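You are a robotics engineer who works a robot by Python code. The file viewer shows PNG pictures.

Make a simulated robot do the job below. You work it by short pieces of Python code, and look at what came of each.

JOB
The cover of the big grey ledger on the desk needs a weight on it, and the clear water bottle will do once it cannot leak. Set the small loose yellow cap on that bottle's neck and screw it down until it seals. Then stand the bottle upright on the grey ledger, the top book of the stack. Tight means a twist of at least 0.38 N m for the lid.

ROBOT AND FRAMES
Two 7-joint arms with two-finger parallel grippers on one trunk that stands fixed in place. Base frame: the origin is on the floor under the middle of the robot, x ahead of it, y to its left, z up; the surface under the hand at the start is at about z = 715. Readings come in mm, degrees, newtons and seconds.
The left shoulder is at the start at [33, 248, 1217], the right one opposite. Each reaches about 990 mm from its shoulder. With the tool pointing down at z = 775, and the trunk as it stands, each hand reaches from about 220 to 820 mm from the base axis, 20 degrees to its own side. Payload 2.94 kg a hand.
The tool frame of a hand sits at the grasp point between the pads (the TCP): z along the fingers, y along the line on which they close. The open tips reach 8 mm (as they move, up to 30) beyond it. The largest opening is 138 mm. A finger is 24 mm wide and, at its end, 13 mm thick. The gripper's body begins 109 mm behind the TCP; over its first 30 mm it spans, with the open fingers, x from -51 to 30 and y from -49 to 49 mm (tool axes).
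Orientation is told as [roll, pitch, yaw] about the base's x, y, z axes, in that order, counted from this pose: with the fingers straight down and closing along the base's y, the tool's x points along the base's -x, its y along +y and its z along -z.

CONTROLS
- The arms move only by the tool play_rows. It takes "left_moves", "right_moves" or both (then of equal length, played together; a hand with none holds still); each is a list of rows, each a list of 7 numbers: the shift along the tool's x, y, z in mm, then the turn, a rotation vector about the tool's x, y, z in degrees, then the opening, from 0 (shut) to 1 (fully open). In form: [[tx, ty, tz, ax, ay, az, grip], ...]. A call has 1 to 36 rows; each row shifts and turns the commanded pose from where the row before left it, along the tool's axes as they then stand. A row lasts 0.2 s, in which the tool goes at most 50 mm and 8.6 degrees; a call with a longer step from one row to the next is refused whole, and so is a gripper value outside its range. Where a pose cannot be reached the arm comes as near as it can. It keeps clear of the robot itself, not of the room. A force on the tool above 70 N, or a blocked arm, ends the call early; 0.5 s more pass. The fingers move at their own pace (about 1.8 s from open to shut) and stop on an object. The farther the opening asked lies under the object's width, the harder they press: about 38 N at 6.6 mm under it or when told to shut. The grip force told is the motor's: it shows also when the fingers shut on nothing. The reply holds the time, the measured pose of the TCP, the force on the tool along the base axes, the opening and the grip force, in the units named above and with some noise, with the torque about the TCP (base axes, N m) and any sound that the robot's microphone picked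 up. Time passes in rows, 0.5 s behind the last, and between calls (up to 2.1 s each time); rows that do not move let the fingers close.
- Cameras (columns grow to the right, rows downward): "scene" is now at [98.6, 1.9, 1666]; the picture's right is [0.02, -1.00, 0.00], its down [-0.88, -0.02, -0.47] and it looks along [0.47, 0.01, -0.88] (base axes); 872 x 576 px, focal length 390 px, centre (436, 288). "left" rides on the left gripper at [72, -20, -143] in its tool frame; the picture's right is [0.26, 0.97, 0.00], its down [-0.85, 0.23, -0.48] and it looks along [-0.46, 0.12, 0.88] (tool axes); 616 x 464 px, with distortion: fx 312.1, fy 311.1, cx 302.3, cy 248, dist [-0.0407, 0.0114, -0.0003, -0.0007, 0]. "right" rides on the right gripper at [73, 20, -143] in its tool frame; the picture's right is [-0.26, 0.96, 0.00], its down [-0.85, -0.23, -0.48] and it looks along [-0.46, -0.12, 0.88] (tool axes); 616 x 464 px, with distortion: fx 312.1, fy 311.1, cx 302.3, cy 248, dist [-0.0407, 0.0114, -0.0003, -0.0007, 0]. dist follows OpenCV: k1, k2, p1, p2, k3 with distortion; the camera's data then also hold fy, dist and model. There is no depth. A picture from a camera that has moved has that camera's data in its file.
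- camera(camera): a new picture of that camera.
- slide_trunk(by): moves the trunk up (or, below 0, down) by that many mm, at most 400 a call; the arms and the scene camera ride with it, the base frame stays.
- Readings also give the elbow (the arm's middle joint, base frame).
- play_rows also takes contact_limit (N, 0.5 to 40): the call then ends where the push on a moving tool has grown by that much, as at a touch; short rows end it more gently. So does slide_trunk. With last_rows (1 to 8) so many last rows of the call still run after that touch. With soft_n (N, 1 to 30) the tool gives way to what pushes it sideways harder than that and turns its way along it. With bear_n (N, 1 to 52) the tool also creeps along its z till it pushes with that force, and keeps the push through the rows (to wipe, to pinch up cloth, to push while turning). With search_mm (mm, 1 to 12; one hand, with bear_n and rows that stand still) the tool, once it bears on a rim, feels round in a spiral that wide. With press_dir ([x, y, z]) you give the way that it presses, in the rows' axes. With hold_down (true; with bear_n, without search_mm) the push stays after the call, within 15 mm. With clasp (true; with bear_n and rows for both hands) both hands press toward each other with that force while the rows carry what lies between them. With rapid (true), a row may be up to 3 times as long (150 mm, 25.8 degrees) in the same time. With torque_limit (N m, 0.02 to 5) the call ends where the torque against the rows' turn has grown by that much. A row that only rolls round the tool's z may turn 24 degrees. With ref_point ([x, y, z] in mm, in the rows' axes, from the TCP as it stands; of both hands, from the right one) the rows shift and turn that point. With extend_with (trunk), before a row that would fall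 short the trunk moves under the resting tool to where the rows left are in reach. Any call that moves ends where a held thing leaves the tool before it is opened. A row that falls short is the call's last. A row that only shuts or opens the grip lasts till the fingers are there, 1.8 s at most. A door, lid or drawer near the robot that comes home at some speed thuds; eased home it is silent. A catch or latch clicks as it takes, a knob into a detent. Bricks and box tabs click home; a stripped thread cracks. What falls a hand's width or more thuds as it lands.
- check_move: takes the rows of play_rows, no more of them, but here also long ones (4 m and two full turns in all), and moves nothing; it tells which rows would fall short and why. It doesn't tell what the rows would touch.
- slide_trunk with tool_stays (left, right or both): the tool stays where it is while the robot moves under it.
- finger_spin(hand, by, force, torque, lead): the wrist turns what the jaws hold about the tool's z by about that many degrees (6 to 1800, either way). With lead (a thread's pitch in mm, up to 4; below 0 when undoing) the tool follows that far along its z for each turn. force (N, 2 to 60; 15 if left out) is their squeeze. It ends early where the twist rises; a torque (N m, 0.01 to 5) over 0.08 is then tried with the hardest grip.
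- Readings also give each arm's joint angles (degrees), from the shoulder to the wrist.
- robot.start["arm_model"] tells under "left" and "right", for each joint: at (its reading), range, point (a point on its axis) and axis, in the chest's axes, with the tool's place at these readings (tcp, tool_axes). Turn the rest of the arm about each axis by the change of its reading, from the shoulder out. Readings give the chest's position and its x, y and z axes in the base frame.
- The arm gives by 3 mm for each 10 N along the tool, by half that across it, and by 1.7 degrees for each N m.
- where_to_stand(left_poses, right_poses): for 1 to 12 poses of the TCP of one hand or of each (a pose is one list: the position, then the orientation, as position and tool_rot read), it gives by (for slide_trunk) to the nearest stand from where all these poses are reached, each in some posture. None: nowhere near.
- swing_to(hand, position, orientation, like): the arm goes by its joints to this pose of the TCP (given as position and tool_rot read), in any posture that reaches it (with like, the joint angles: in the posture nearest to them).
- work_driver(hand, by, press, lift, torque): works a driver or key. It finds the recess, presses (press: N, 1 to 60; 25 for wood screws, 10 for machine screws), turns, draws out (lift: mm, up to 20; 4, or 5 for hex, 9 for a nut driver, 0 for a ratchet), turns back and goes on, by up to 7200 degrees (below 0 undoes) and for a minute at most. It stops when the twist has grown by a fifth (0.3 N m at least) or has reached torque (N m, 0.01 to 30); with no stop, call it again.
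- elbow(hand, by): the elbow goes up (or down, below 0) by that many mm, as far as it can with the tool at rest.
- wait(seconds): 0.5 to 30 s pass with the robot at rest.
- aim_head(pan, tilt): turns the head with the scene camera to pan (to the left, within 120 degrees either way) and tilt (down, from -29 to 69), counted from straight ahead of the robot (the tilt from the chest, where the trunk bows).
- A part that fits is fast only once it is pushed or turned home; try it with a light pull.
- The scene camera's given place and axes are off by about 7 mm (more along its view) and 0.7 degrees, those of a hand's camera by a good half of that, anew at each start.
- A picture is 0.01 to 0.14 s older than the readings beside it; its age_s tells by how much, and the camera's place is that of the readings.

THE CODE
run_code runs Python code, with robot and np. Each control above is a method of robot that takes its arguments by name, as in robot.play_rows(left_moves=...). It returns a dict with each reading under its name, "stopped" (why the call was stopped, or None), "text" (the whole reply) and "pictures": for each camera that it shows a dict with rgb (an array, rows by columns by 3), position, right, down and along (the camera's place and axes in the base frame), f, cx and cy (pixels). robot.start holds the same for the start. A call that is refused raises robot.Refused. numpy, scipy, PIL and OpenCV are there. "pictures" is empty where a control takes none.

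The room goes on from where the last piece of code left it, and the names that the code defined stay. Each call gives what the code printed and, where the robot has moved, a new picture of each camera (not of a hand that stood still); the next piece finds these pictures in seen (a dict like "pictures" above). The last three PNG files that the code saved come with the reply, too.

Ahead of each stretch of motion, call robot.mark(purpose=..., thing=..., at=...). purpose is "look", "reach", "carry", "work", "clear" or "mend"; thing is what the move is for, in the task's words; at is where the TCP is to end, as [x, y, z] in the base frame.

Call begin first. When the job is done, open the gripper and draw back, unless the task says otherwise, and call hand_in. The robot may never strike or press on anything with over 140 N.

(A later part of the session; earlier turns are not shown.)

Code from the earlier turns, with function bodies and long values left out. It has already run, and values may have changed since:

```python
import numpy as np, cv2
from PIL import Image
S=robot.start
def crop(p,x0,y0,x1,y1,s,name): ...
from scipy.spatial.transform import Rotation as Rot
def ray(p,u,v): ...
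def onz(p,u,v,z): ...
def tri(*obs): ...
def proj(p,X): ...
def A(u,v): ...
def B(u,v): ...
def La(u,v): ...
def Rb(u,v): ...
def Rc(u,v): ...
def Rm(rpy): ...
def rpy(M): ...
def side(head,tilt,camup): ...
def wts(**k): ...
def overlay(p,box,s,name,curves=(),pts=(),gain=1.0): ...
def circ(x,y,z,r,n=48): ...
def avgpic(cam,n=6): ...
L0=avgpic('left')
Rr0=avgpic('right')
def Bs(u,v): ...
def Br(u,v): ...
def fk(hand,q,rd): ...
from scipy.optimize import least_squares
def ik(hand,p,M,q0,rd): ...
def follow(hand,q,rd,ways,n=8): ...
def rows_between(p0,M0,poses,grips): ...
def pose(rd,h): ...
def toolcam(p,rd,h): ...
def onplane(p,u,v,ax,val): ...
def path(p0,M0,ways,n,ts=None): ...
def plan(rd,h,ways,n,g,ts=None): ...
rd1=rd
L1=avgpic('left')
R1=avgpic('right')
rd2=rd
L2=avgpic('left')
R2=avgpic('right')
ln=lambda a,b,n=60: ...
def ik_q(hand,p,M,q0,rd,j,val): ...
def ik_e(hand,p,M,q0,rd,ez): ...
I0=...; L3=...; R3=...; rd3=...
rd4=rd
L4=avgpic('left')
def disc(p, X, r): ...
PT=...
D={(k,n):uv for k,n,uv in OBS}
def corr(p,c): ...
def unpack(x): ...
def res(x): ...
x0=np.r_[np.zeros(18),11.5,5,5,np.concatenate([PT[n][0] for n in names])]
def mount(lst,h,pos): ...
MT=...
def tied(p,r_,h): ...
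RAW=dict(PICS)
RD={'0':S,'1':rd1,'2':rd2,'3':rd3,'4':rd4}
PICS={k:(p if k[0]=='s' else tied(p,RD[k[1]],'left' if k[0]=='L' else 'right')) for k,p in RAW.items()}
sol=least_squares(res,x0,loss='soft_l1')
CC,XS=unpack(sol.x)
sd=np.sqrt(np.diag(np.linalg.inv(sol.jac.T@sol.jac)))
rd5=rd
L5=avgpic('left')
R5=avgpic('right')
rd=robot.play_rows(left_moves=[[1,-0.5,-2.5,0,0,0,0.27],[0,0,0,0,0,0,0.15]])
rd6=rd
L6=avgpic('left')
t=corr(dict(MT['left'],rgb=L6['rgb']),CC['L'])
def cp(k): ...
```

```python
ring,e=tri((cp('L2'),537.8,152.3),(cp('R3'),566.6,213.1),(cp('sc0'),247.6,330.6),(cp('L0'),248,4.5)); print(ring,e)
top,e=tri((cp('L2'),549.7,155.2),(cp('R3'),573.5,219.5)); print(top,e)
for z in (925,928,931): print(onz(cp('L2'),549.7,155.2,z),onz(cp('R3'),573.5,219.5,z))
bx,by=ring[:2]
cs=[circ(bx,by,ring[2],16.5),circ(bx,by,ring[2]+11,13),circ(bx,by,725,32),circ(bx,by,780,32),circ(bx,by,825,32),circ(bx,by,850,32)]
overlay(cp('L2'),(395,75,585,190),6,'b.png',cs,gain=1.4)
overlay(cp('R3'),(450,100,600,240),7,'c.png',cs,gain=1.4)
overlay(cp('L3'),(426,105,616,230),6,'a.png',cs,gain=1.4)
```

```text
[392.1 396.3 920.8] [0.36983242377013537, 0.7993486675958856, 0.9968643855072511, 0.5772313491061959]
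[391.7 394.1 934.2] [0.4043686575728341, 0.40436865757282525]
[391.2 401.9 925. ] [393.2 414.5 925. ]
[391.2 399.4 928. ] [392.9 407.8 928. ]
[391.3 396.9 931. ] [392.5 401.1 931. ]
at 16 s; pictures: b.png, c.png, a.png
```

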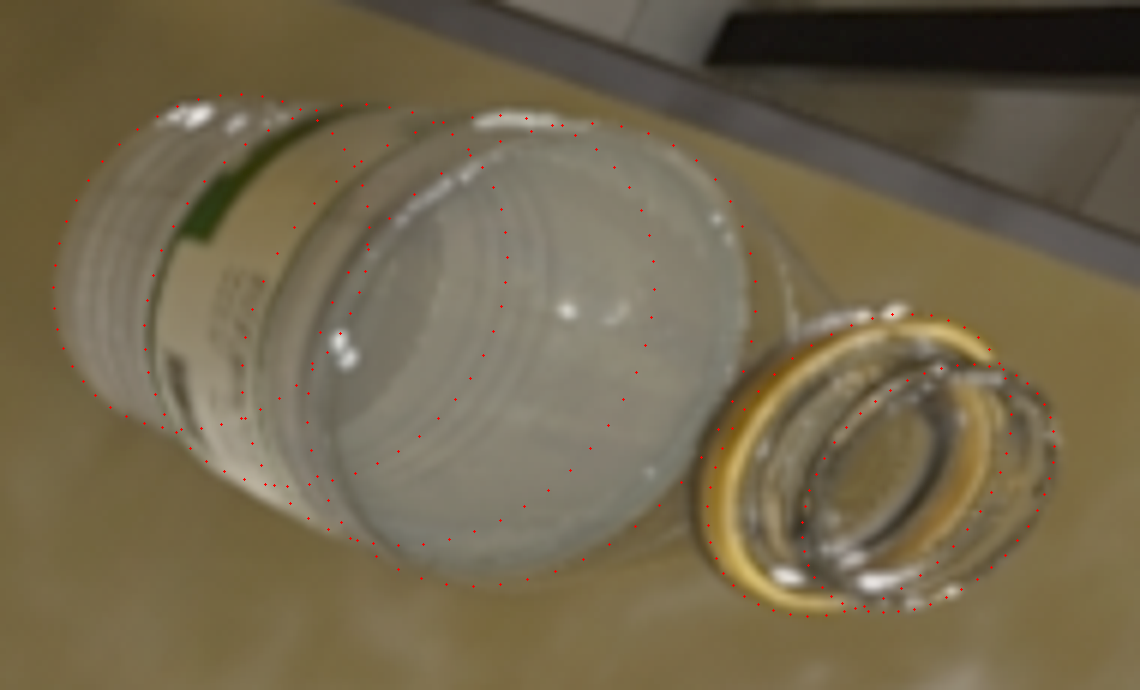

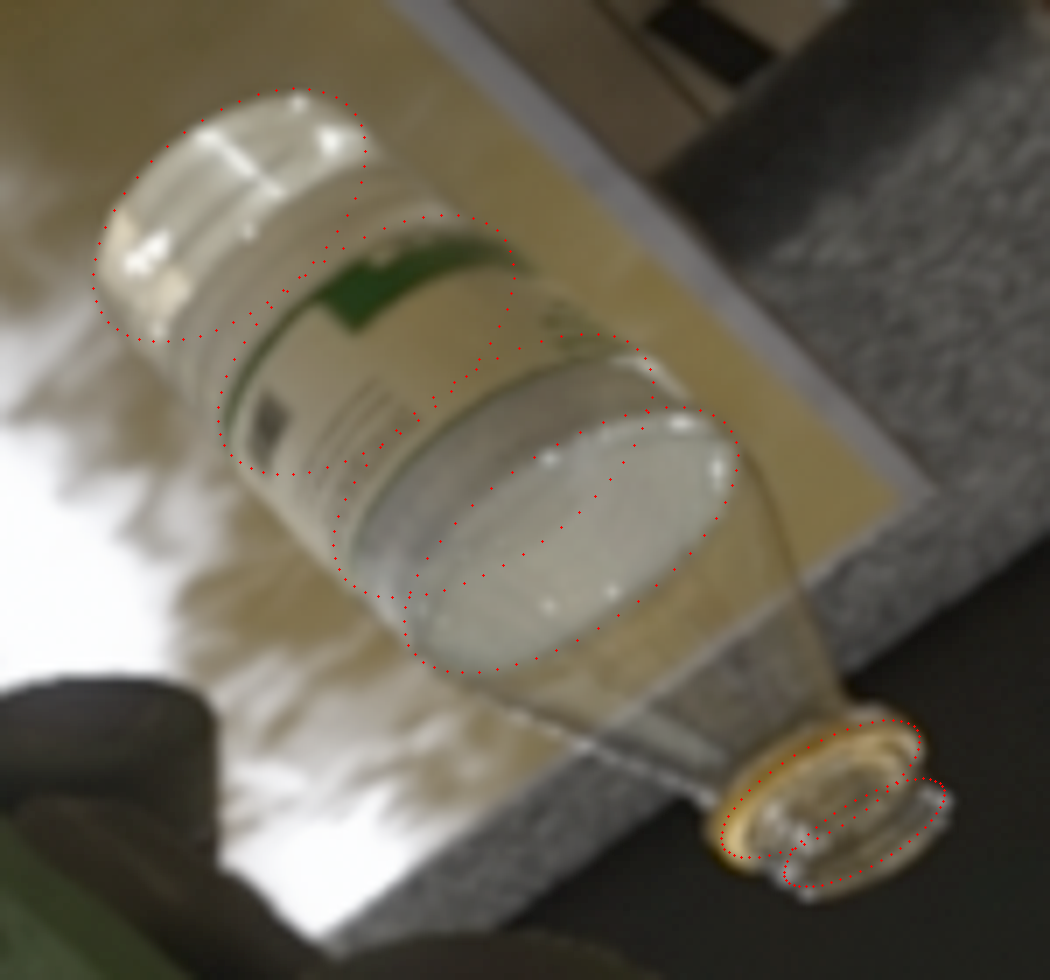

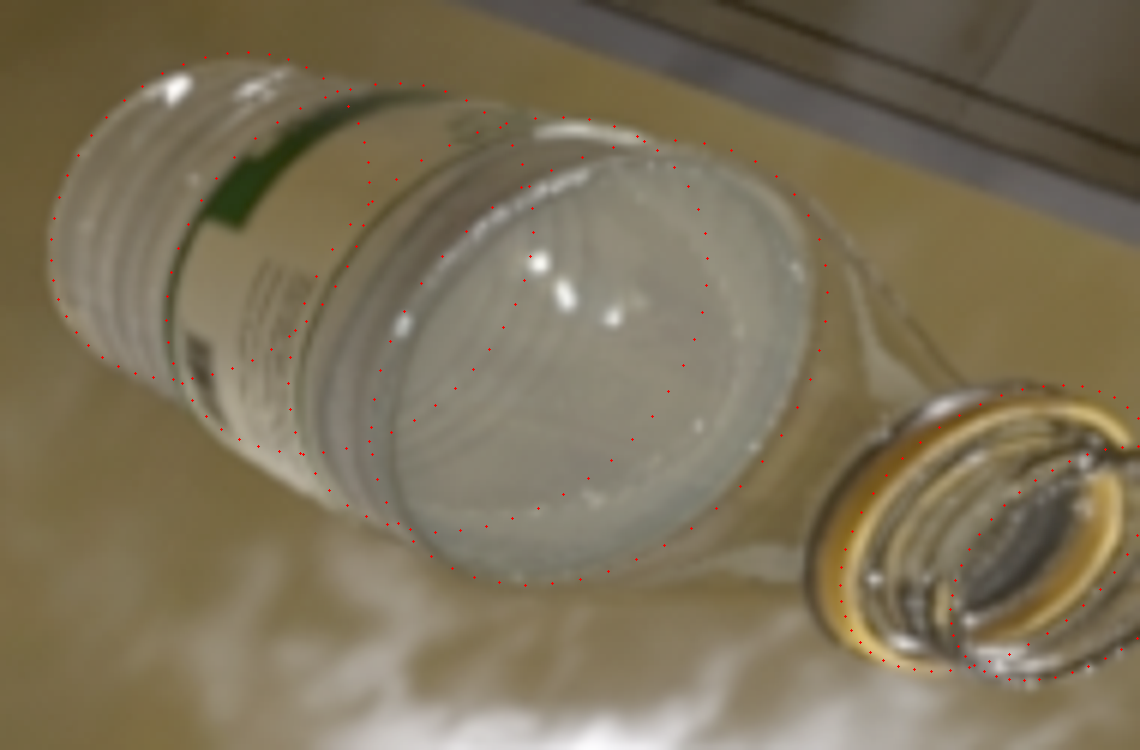

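```python
def simrows(h,rd,rows,every=2):
    q=np.array(rd[h+'_joint angles']); p,M,_=fk(h,q,rd); ey=[]
    for i,r in enumerate(rows):
        p=p+M@np.array(r[:3]); M=M@Rot.from_rotvec(r[3:6],degrees=True).as_matrix()
        q,e=ik(h,p,M,q,rd); pts=fk(h,q,rd)[2]; ey.append(pts[3][1])
        if i%every==every-1 or i==len(rows)-1: print(i+1,p,q,'%.1f'%e,'el',pts[3],'wr',pts[5])
    print('min elbow y',min(ey)); return q
MG=side(78,28,0); G=np.array([392,396.3,812])-3*MG[:,2]; PRE=G-85*MG[:,2]; print(G,PRE)
hold=lambda g,n: [[0,0,0,0,0,0,g]]*n
lm=plan(rd,'left',[([449,203,860],I0),([435,260,1005],I0),([392,396,1025],I0)],15,0.15)+hold(0.15,7)
rm=hold(0.8,8)+plan(rd,'right',[([405,150,1010],side(68,55,0)),(PRE,MG)],14,0.8)
simrows('right',rd,rm[8:],1); simrows('left',rd,lm[:15],1)
print(robot.check_move(left_moves=lm+[[0,0,75,0,0,0,.15]],right_moves=rm+[[0,0,85,0,0,0,.8]])['text'])
```

```text
[391.4 393.7 813.4] [375.8 320.3 853.3]
left max step 44.9 mm 0.0 deg
right max step 39.8 mm 6.8 deg
1 [ 457.7   37.3 1026.6] [  84.7   38.7  -40.7  114.7  -96.9   98.1 -138.3] 0.0 el [ 447.7 -358.6 1108.7] wr [ 399.8  -50.2 1261.2]
2 [ 449.9   50.7 1026.1] [  85.1   37.3  -41.1  115.3  -97.7   97.1 -139.6] 0.0 el [ 450.5 -349.5 1107.5] wr [ 391.8  -42.2 1258.6]
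3 [ 437.4   72.8 1024.2] [  85.4   35.   -41.9  116.2  -99.1   95.3 -141.7] 0.0 el [ 454.3 -334.8 1104.3] wr [ 379.7  -29.7 1252.7]
4 [ 421.6  103.1 1019.5] [  85.6   31.9  -43.1  117.1 -101.5   92.4 -144.6] 0.0 el [ 458.2 -315.2 1097.8] wr [ 365.4  -13.  1241.8]
5 [ 409.2  132.7 1013.3] [  85.4   28.9  -44.6  117.6 -104.6   89.3 -146.7] 0.0 el [ 460.5 -297.  1089.5] wr [ 354.     3.2 1228.4]
6 [ 401.1  161.3 1005.6] [  84.9   26.1  -46.3  117.6 -108.6   86.2 -147.4] 0.0 el [ 461.4 -280.  1079.6] wr [ 345.    19.4 1212.4]
7 [394.2 189.5 992.2] [  83.4   23.4  -48.4  117.7 -113.5   82.4 -148. ] 0.0 el [ 460.  -266.1 1063.8] wr [ 337.7   34.4 1189.1]
8 [387.9 217.1 972.7] [  81.    21.   -51.1  117.6 -119.2   77.7 -148.9] 0.0 el [ 455.9 -255.7 1041.7] wr [ 331.9   48.1 1158. ]
9 [382.6 244.2 947.9] [  77.5   18.9  -54.3  117.  -125.5   72.  -150. ] 0.0 el [ 448.3 -248.5 1014. ] wr [ 328.1   61.  1119.6]
10 [378.5 270.7 918.5] [  73.2   16.9  -57.8  115.4 -132.1   65.  -151.5] 0.0 el [ 436.7 -244.3  982.2] wr [ 326.2   73.4 1074.7]
11 [376.3 292.2 891.1] [  69.2   15.4  -60.9  113.1 -137.5   58.2 -152.9] 0.0 el [ 423.6 -242.2  954. ] wr [ 326.1   83.7 1032.7]
12 [375.4 307.3 870.1] [  66.2   14.4  -63.   110.8 -141.1   52.6 -154.1] 0.0 el [ 412.5 -241.   933.8] wr [ 326.8   91.2 1000.4]
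13 [375.2 316.2 857. ] [  64.4   13.7  -64.3  109.1 -143.2   49.  -154.8] 0.0 el [ 405.3 -240.1  922. ] wr [327.6  95.8 980.2]
14 [375.2 319.2 852.6] [  63.8   13.5  -64.7  108.4 -143.8   47.7 -155. ] 0.0 el [ 402.8 -239.8  918.1] wr [327.9  97.3 973.3]
min elbow y -358.5784548867923
1 [449.2 199.3 754.7] [ 55.9  64.  -62.7 137.3  69.5 -89.2  83.1] 0.0 el [ 313.1  530.5 1027.8] wr [ 448.9  198.9 1011.6]
2 [449.1 199.4 770.2] [ 57.2  64.7 -61.4 138.3  72.  -90.1  83.5] 0.0 el [ 315.   531.8 1036.9] wr [ 448.8  199.  1027.1]
3 [448.8 200.  795.8] [ 59.5  66.  -59.1 139.6  76.2 -91.4  84.2] 0.0 el [ 317.7  533.8 1052.3] wr [ 448.5  199.6 1052.7]
4 [448.2 201.4 831. ] [ 62.7  67.9 -55.9 141.   82.3 -93.   84.8] 0.0 el [ 320.2  536.3 1074.2] wr [ 447.8  201.  1087.9]
5 [447.3 203.7 868. ] [ 66.3  69.7 -52.5 141.7  89.  -94.7  85.2] 0.0 el [ 321.2  538.5 1097.5] wr [ 446.9  203.3 1124.9]
6 [445.4 210.9 909.6] [ 70.1  72.5 -48.5 141.8  96.7 -96.4  84.7] 0.0 el [ 316.9  543.2 1124.8] wr [ 445.   210.5 1166.5]
7 [442.2 223.9 952.5] [ 73.7  76.  -44.3 141.1 104.6 -98.2  83.1] 0.0 el [ 305.3  550.5 1152.7] wr [ 441.9  223.5 1209.4]
8 [438.1 241.1 987.9] [ 76.2  79.9 -40.8 140.  110.9 -99.8  80.5] 0.0 el [ 288.3  559.3 1175.2] wr [ 437.7  240.7 1244.8]
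9 [ 433.1  260.6 1007.3] [  76.5   83.9  -38.4  139.3  114.4 -100.3   77.4] 0.0 el [ 267.1  569.2 1189.4] wr [ 432.8  260.2 1264.2]
10 [ 425.7  286.  1015.6] [ 75.   89.3 -36.5 139.4 116.6 -99.5  72.9] 0.0 el [ 236.1  581.7 1201.8] wr [ 425.4  285.6 1272.5]
11 [ 414.9  320.2 1022. ] [ 72.6  97.1 -35.2 139.4 118.7 -97.2  66. ] 0.0 el [ 190.6  593.4 1220.6] wr [ 414.6  319.8 1279. ]
12 [ 404.7  351.5 1025.4] [ 70.6 104.5 -35.4 139.1 120.2 -94.3  58.9] 0.0 el [ 147.5  597.3 1240.2] wr [ 404.4  351.1 1282.3]
13 [ 396.8  375.7 1026.8] [ 69.4 110.1 -36.6 138.7 121.  -91.9  53.1] 0.0 el [ 115.4  595.7 1255.7] wr [ 396.5  375.4 1283.7]
14 [ 391.9  390.9 1027.1] [ 68.8 113.4 -37.8 138.3 121.4 -90.4  49.5] 0.0 el [  96.8  593.1 1264.8] wr [ 391.5  390.5 1284. ]
15 [ 390.2  396.  1027.1] [ 68.6 114.5 -38.2 138.2 121.5 -89.9  48.3] 0.0 el [  90.7  592.  1267.7] wr [ 389.9  395.6 1284.1]
min elbow y 530.475722436224
every row is in reach
at 16 s; pictures: scene
```

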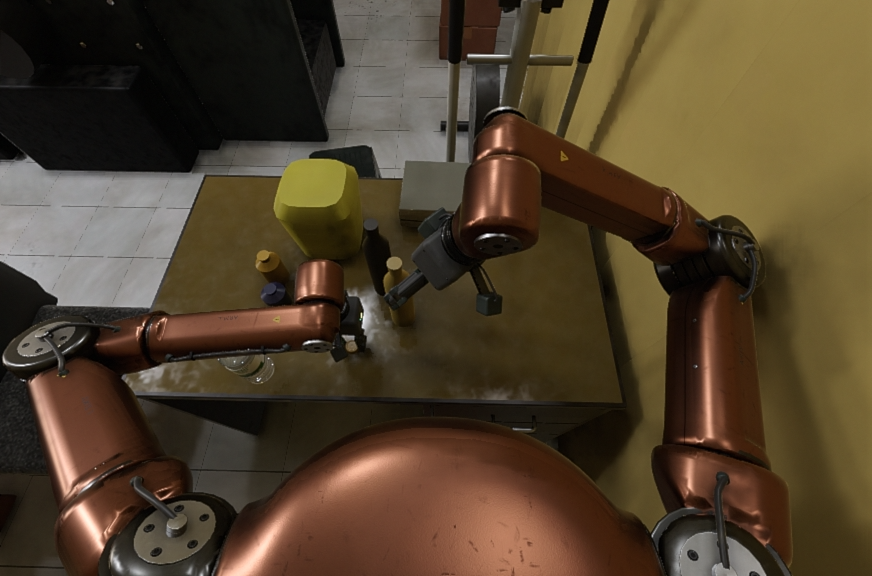

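```python
robot.mark(purpose='carry',thing='small loose yellow cap',at=[392,396,1025])
rd=robot.play_rows(left_moves=lm,right_moves=rm); print(rd['text'])
def snap(k,cams='LRs'):
    RD[k]=rd
    if 'L' in cams: RAW['L'+k]=avgpic('left'); PICS['L'+k]=tied(RAW['L'+k],rd,'left')
    if 'R' in cams: RAW['R'+k]=avgpic('right'); PICS['R'+k]=tied(RAW['R'+k],rd,'right')
    if 's' in cams: PICS['sc'+k]=RAW['sc'+k]=avgpic('scene')
snap('7')
cs=[circ(bx,by,921,16.5),circ(bx,by,932,13),circ(bx,by,725,32),circ(bx,by,784,32),circ(bx,by,829,32),circ(bx,by,850,32)]
overlay(cp('L7'),(230,110,380,280),6,'a.png',cs[:2],gain=1.4)
overlay(cp('R7'),(120,100,520,440),3,'b.png',cs,gain=1.4)
```

```text
time: 20.5
left_position: [391.4, 395.7, 1024.1]
left_tool_rot: [0.0, 0.0, -0.1]
left_force: [0.3, -0.8, -0.7]
left_moment: [0.01, -0.02, 0.02]
left_grip_width: 31.3
left_grasp_force: 37.8
left_joint angles: [64.2, 114.7, -34.2, 138.0, 121.6, -89.4, 47.9]
left_elbow: [93.2, 589.9, 1269.4]
right_position: [377.9, 318.9, 852.0]
right_tool_rot: [0.0, -62.1, 78.2]
right_force: [0.0, 0.8, 0.0]
right_moment: [0.04, 0.04, -0.02]
right_grip_width: 109.8
right_grasp_force: 0.1
right_joint angles: [66.4, 14.5, -66.4, 108.3, -143.6, 46.1, -152.2]
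right_elbow: [415.6, -240.3, 933.2]
left joints allow a turn about the tool's z of: [220.0, -120.0]
right joints allow a turn about the tool's z of: [120.0, -80.0]
trunk travel left (down, up): [-286.0, 448.0]
chest position: [47.2, 0.6, 1116.4]
chest axes: [[0.9911, -0.0001, -0.133], [0.0, 1.0, -0.0004], [0.133, 0.0004, 0.9911]]
head pan, tilt: [1.2, 62.0]
stops so far: 1
at 21 s; pictures: scene, right, left, a.png, b.png
```

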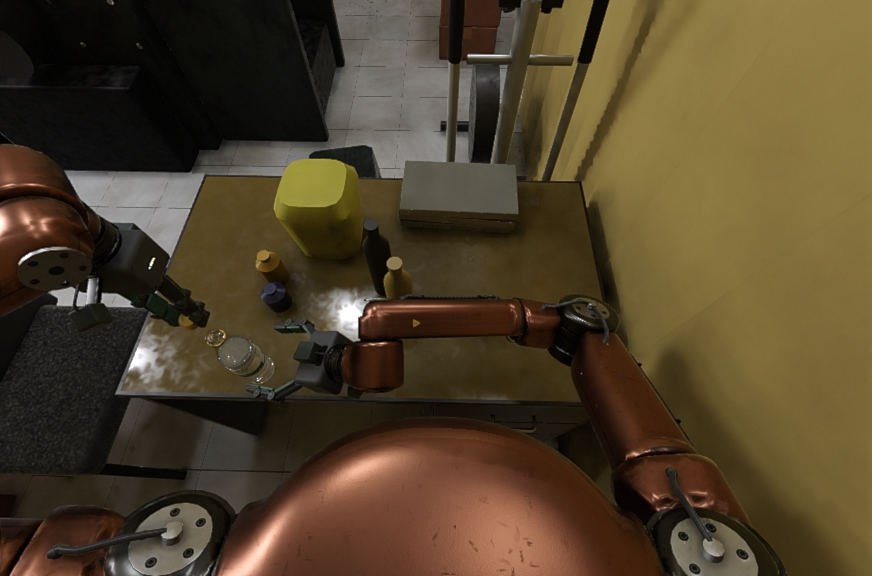

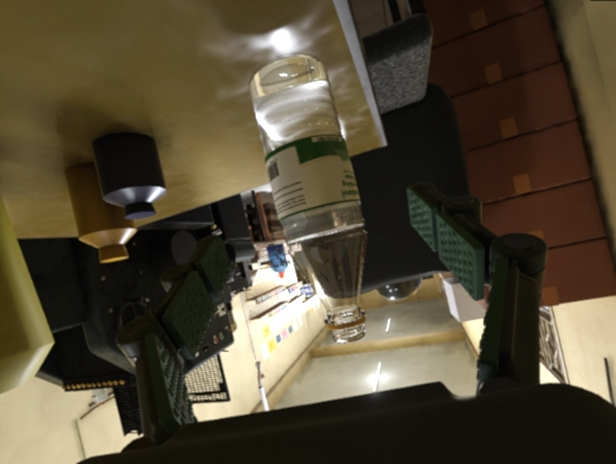

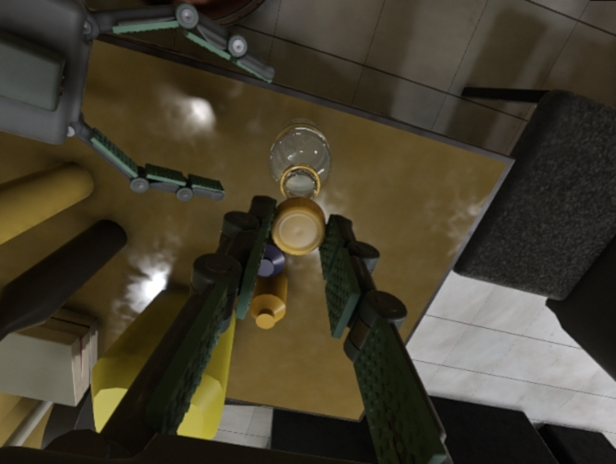

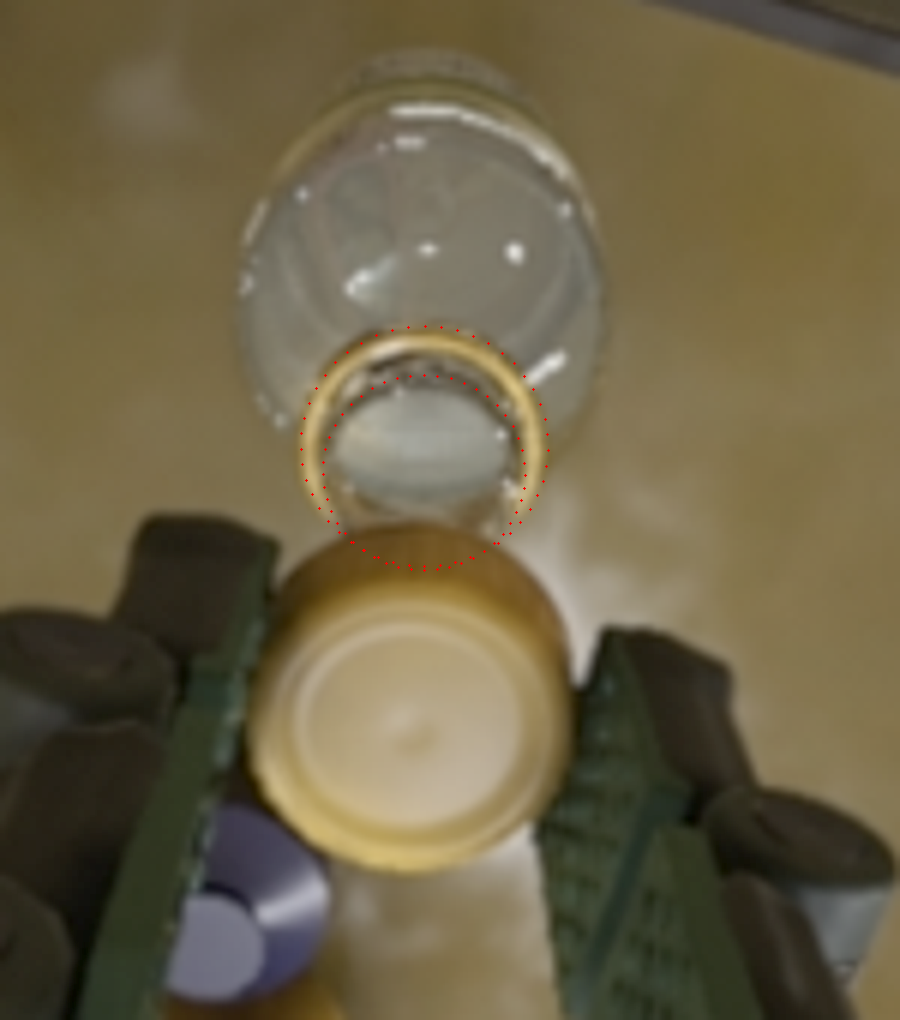

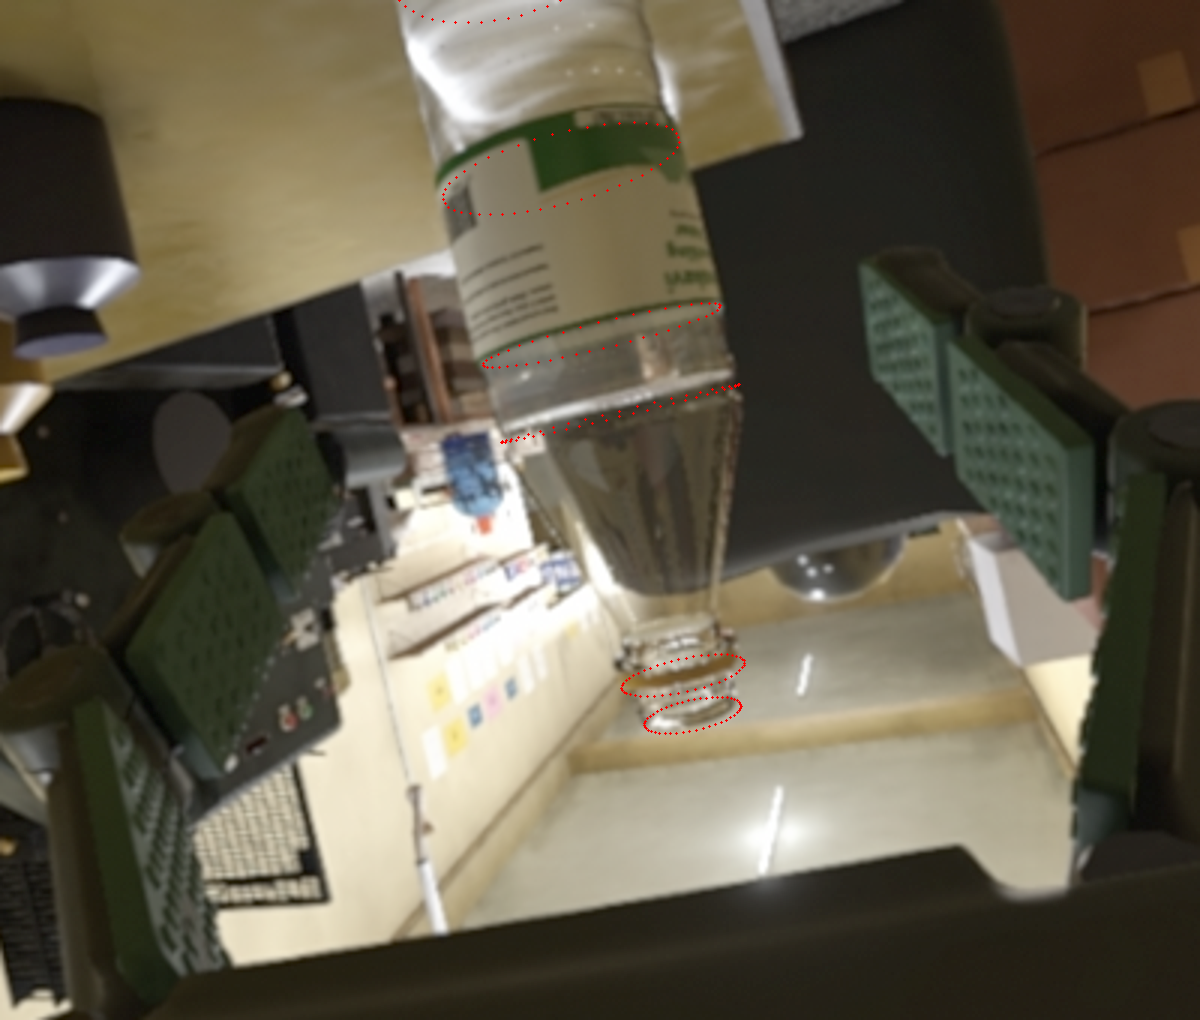

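```python
t=corr(MT['right'],CC['R'])
a=(406.8,186.8); b=(221.5,235.5)
for z in (5,10,15,20):
    A_,B_=onplane(t,*a,2,z),onplane(t,*b,2,z); print(z,A_,B_,A_[1]-B_[1],(A_[1]+B_[1])/2)
P,M=pose(rd,'right'); bt=M.T@(np.array([bx,by,829])-P); print('bottle in tool',bt)
for q in ((483,366),(722,303)): print(onplane(t,120+q[0]/3-.5,100+q[1]/3-.5,2,bt[2]))
# right tips seen by the left camera
for q,s in (((271,83),1),((222,182),-1)):
    X=P+M@np.array([-11.7,s*54.9,11]); print(X,onz(cp('L7'),*q,X[2]))
```

```text
5 [15.2 52.7  5. ] [ 14.5 -50.2   5. ] 102.92060477533795 1.239941395929673
10 [13.2 53.9 10. ] [ 12.5 -52.3  10. ] 106.22170604076332 0.8168126887778797
15 [11.3 55.2 15. ] [ 10.5 -54.4  15. ] 109.5228073061887 0.3936839816260935
20 [ 9.3 56.4 20. ] [  8.5 -56.4  20. ] 112.82390857161408 -0.02944472552569266
bottle in tool [-16.5   1.9  80.3]
[-16.2 -30.6  80.3]
[-15.7  34.6  80.3]
[327.3 345.  857.2] [328.9 352.2 857.2]
[434.7 322.5 857.2] [429.3 324.  857.2]
at 21 s; pictures: none, as the robot has not moved
```

```python
robot.mark(purpose='reach',thing='clear water bottle',at=[float(v) for v in G])
rows=plan(rd,'right',[(G-0.3*MG[:,1],MG)],6,[.75,.7,.65,.6,.58,.55])+hold(0.52,1)+hold(0.435,1)
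rd=robot.play_rows(right_moves=rows); print(rd['text'])
snap('8')
overlay(cp('L8'),(230,90,380,260),6,'a.png',cs[:2],gain=1.4)
overlay(cp('R8'),(120,0,520,440),2,'b.png',cs,gain=1.4)
```

```text
right max step 19.2 mm 0.1 deg
time: 23.4
left_position: [391.4, 396.0, 1024.0]
left_tool_rot: [0.0, 0.0, -0.1]
left_force: [-0.2, 0.0, -0.6]
left_mean force: [0.09, 0.09, -0.21]
left_moment: [0.04, 0.0, 0.02]
left_grip_width: 31.3
left_grasp_force: 36.9
left_joint angles: [64.2, 114.7, -34.1, 138.0, 121.7, -89.4, 47.9]
left_elbow: [93.2, 589.9, 1269.4]
right_position: [392.7, 394.8, 811.2]
right_tool_rot: [0.5, -61.8, 77.2]
right_force: [-0.6, 1.3, 0.6]
right_mean force: [0.14, 0.27, 0.02]
right_moment: [0.05, -0.04, 0.03]
right_grip_width: 62.6
right_grasp_force: 11.3
right_joint angles: [69.3, 4.2, -70.4, 91.5, -145.6, 39.0, -151.8]
right_elbow: [404.6, -172.0, 936.4]
right joints allow a turn about the tool's z of: [100.0, -80.0]
trunk travel left (down, up): [-286.0, 448.0]
chest position: [48.4, 1.5, 1113.6]
chest axes: [[0.9911, 0.0, -0.1333], [-0.0001, 1.0, -0.0006], [0.1333, 0.0006, 0.9911]]
head pan, tilt: [1.2, 62.0]
stops so far: 1
at 23 s; pictures: scene, right, a.png, b.png
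```

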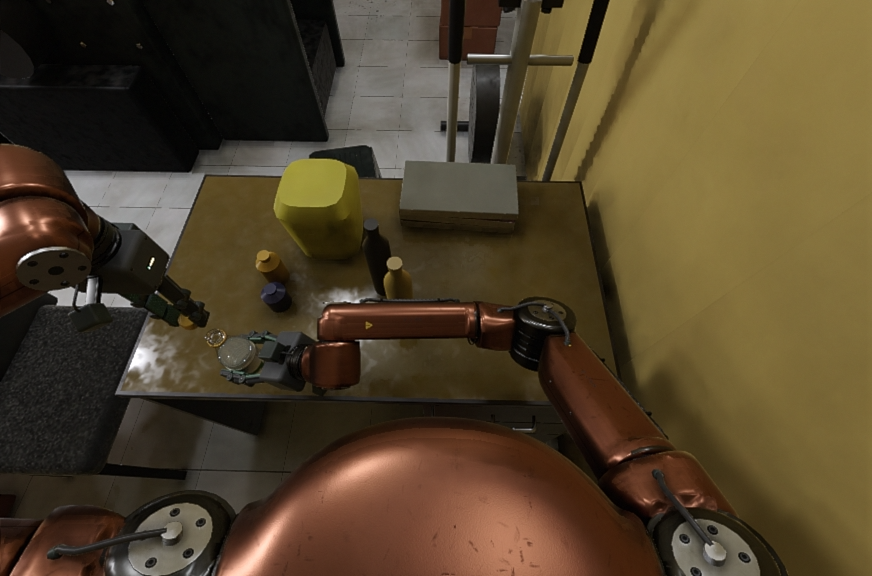

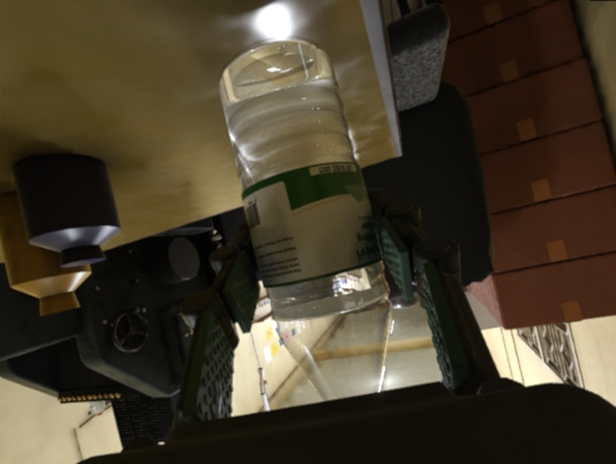

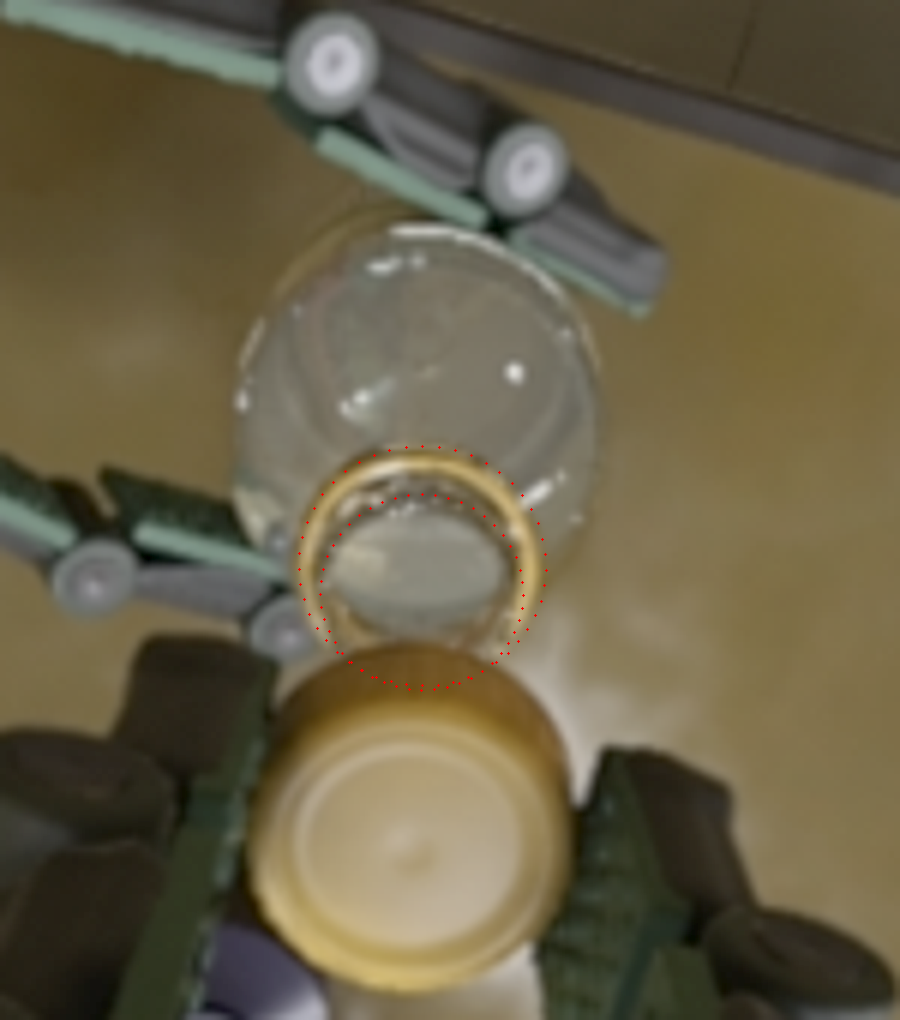

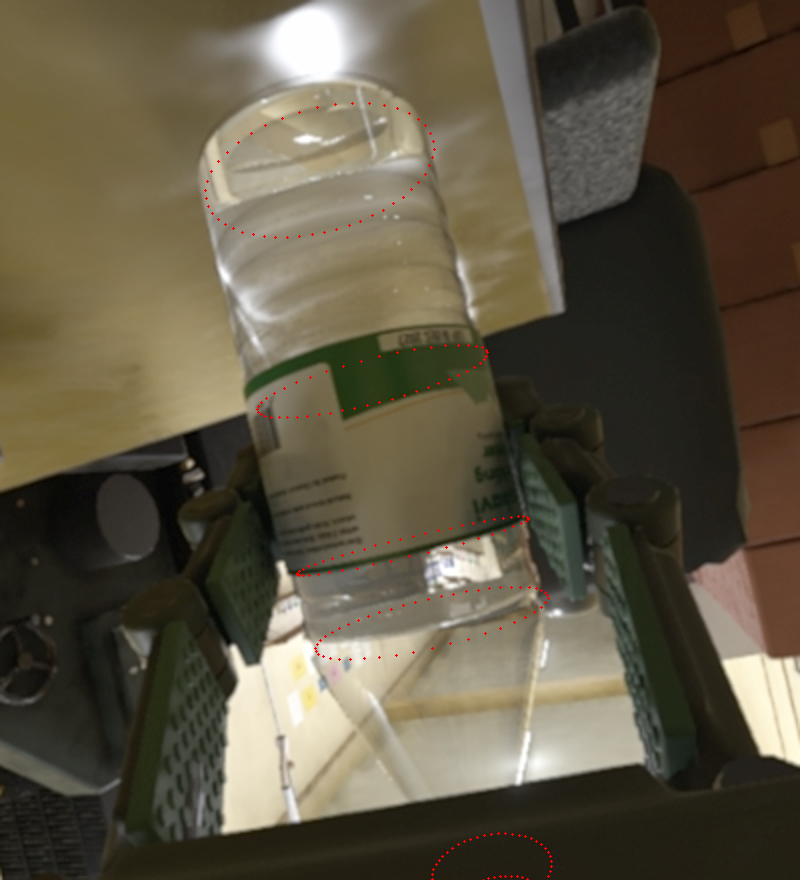

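```python
tl=corr(MT['left'],CC['L'])
print('ring in tool',onplane(tl,299.3,184.5,2,103))
GR=0.408
robot.mark(purpose='carry',thing='small loose yellow cap',at=[392.5,396,983])
rd=robot.play_rows(left_moves=plan(rd,'left',[([392.6,396,983],I0)],4,0.15),right_moves=hold(GR,4)); print(rd['text'])
snap('9')
overlay(cp('L9'),(255,160,345,265),10,'a.png',[circ(bx,by,921,16)],gain=1.4)
overlay(cp('sc9'),(175,300,255,370),12,'b.png',[],[(bx,by,z) for z in (921,932,952,966)],gain=1.6)
```

```text
ring in tool [ -0.9  -0.1 103. ]
left max step 14.1 mm 0.0 deg
time: 25.3
left_position: [393.5, 397.3, 983.0]
left_tool_rot: [0.0, 0.0, -0.1]
left_force: [-0.3, -0.6, 0.0]
left_moment: [0.02, 0.0, 0.02]
left_grip_width: 31.3
left_grasp_force: 37.0
left_joint angles: [60.2, 114.7, -37.6, 140.9, 116.2, -83.3, 48.4]
left_elbow: [93.7, 591.2, 1267.4]
right_position: [392.5, 394.7, 811.4]
right_tool_rot: [-0.1, -61.8, 77.6]
right_force: [-0.2, 0.1, -1.7]
right_moment: [-0.02, -0.04, 0.02]
right_grip_width: 62.6
right_grasp_force: 36.0
right_joint angles: [69.3, 4.2, -70.4, 91.7, -146.0, 39.2, -151.6]
right_elbow: [404.2, -172.4, 934.8]
left joints allow a turn about the tool's z of: [220.0, -120.0]
right joints allow a turn about the tool's z of: [100.0, -80.0]
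trunk travel left (down, up): [-286.0, 448.0]
chest position: [48.6, 1.7, 1113.6]
chest axes: [[0.9911, -0.0001, -0.1335], [0.0, 1.0, -0.0007], [0.1335, 0.0007, 0.9911]]
head pan, tilt: [1.2, 62.0]
stops so far: 1
at 25 s; pictures: scene, left, a.png, b.png
```

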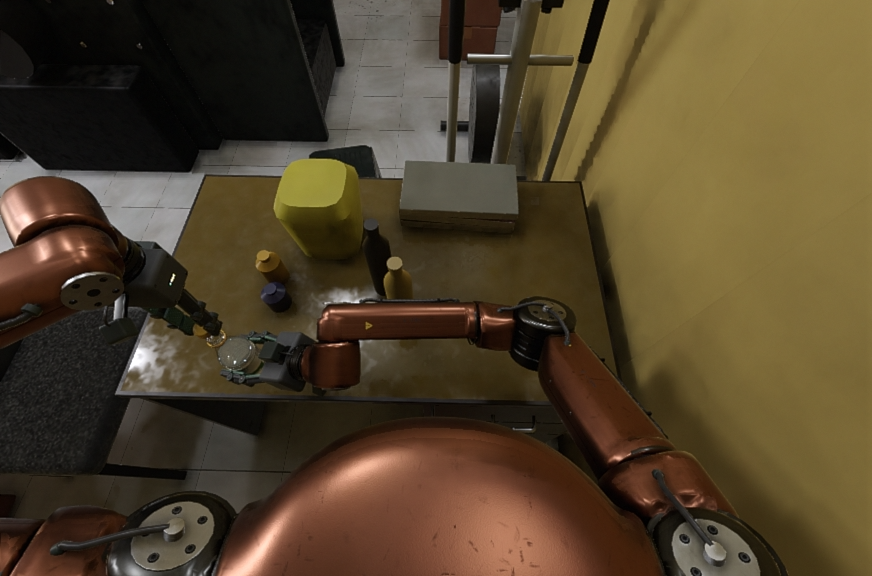

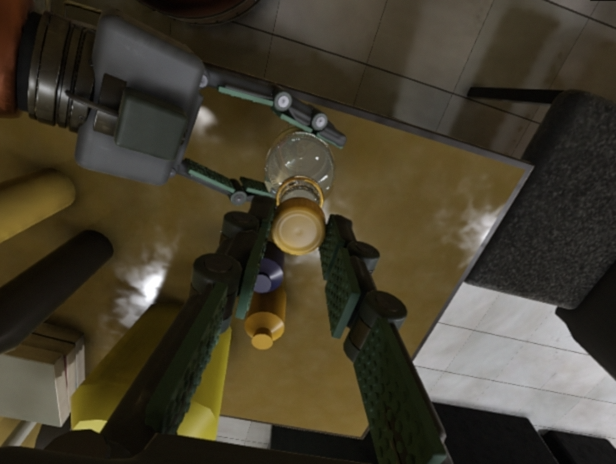

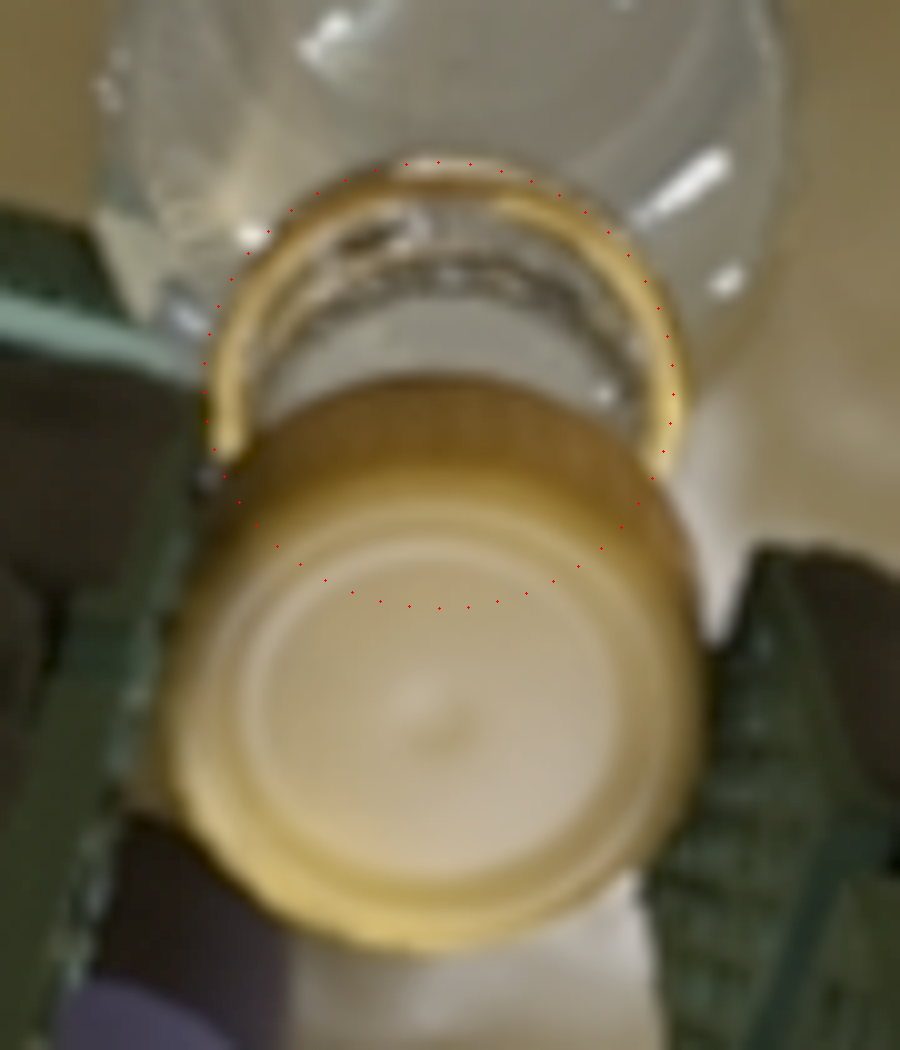

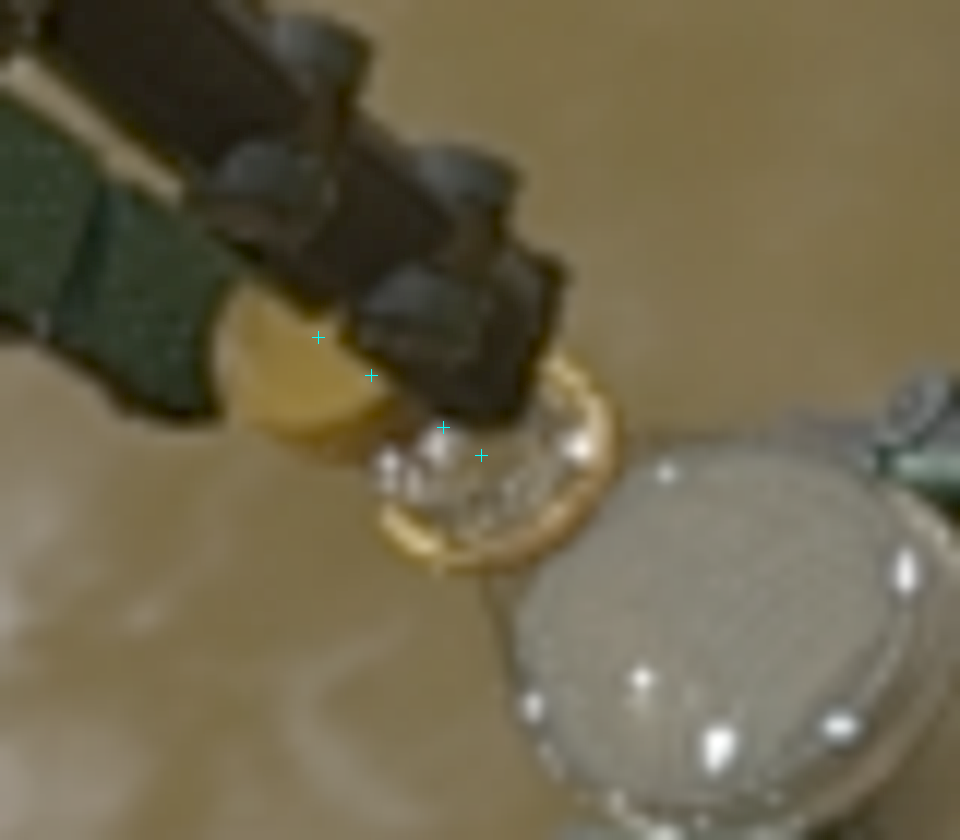

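```python
p=cp('sc9'); tl_=[]
for i,(x,z) in enumerate(((392.1,971),(394.3,966.2))):
    overlay(p,(187,315,232,355),14,'t.png',[circ(x,396.3,z,15),circ(x,396.3,z-13,15.5),circ(bx,by,921,16.2)],gain=1.6); tl_.append(np.array(Image.open('t.png')))
Image.fromarray(np.hstack(tl_)).save('t.png')
PICS['L5']=tied(L5,rd5,'left'); RAW['L5']=L5; PICS['L6']=tied(L6,rd6,'left'); RAW['L6']=L6
for k in '0123456789':
    print(k,toolcam(RAW['L'+k],RD[k],'left')['position'],RD[k]['left_position'],RAW['L'+k]['position'])
# desk height from its corners
print(tri((cp('L0'),458,52),(cp('L1'),491,45),(cp('L7'),515,158),(cp('L9'),533,165),(cp('sc1'),116,394),(cp('R7'),387,146)))
overlay(cp('L7'),(490,140,540,180),8,'a.png',gain=1.6)
```

```text
0 [  71.1  -21.6 -141.3] [514.6, 483.2, 1156.6] [ 443.5  461.7 1297.9]
1 [  71.5  -21.  -141.6] [514.2, 483.9, 1057.9] [ 442.9  463.  1199.6]
2 [  70.3  -21.  -142.5] [465.6, 251.0, 987.3] [ 395.5  228.5 1129.7]
3 [  72.8  -19.  -142.7] [453.4, 211.7, 973.9] [ 380.9  192.2 1116.7]
4 [  74.2  -20.  -143.8] [450.3, 199.9, 789.3] [375.8 180.2 933. ]
5 [  72.1  -19.4 -141.9] [450.6, 199.9, 744.8] [378.2 181.  886.6]
6 [  73.2  -20.  -142.5] [450.6, 198.9, 747.6] [377.4 179.  890.1]
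7 [  72.   -20.2 -141.9] [391.4, 395.7, 1024.1] [ 319.4  375.6 1166. ]
8 [  72.1  -20.3 -142. ] [391.4, 396.0, 1024.0] [ 319.3  375.8 1166. ]
9 [  72.4  -20.7 -142.3] [393.5, 397.3, 983.0] [ 321.1  376.7 1125.3]
(array([333.6, 694.6, 720.5]), [2.8488120911113493, 0.8957537364190516, 1.8726187985514466, 1.4092104082899717, 1.3220112237673118, 1.0380872022444168])
at 25 s; pictures: t.png, a.png
```

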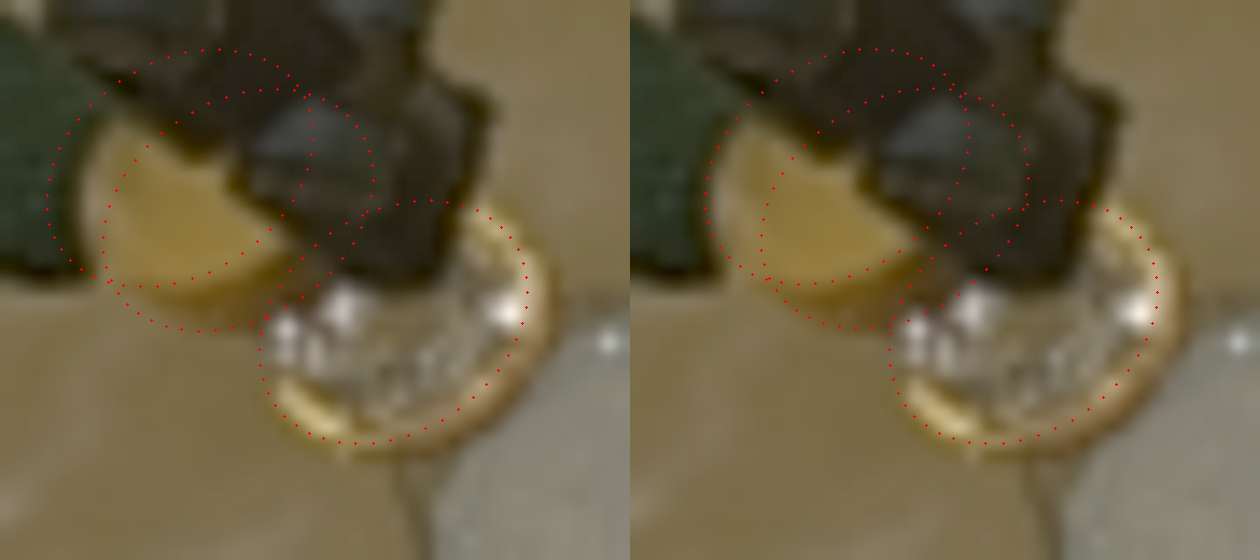

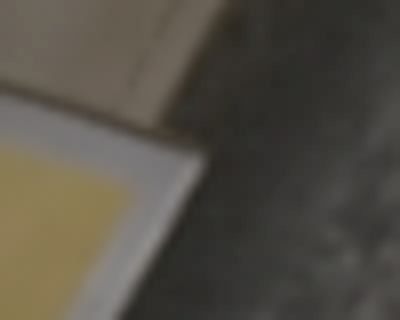

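```python
robot.mark(purpose='carry',thing='small loose yellow cap',at=[392.5,397,955])
rows=[[0.5,0,5,0,0,0,.15],[0.4,0,5,0,0,0,.15],[0,0,4,0,0,0,.15],[0,0,3,0,0,0,.15],[0,0,2,0,0,0,.15]]+[[0,0,1.3,0,0,0,.15]]*11
rd=robot.play_rows(left_moves=rows,contact_limit=3.5); print(rd['text'])
snap('a')
overlay(cp('La'),(255,160,345,265),8,'a.png',[],gain=1.4)
overlay(cp('sca'),(175,300,255,370),10,'b.png',[],gain=1.6)
```

```text
time: 29.0
left_position: [391.4, 396.8, 954.0]
left_tool_rot: [0.1, -0.2, -0.1]
left_force: [2.3, 0.9, -1.7]
left_moment: [0.06, -0.13, 0.0]
left_grip_width: 31.3
left_grasp_force: 37.1
left_joint angles: [57.1, 114.7, -40.0, 143.1, 111.7, -79.0, 49.3]
left_elbow: [96.6, 592.6, 1263.1]
right_position: [392.3, 394.9, 811.5]
right_tool_rot: [-0.3, -62.2, 77.8]
right_force: [-0.9, -1.2, 0.2]
right_moment: [0.16, -0.04, -0.03]
right_grip_width: 62.6
right_grasp_force: 36.0
right_joint angles: [69.0, 4.2, -70.4, 91.7, -146.4, 38.9, -151.6]
right_elbow: [402.7, -172.8, 934.0]
left joints allow a turn about the tool's z of: [220.0, -120.0]
trunk travel left (down, up): [-286.0, 448.0]
chest position: [48.5, 1.5, 1113.6]
chest axes: [[0.9911, -0.0001, -0.1334], [0.0, 1.0, -0.0006], [0.1334, 0.0006, 0.9911]]
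head pan, tilt: [1.2, 62.0]
stops so far: 1
stopped in row 16 (left hand): the force on the tool changed by as much as was asked; the commanded pose now lies on the row's line, as far along as the tool got
at 29 s; pictures: scene, left, a.png, b.png
```

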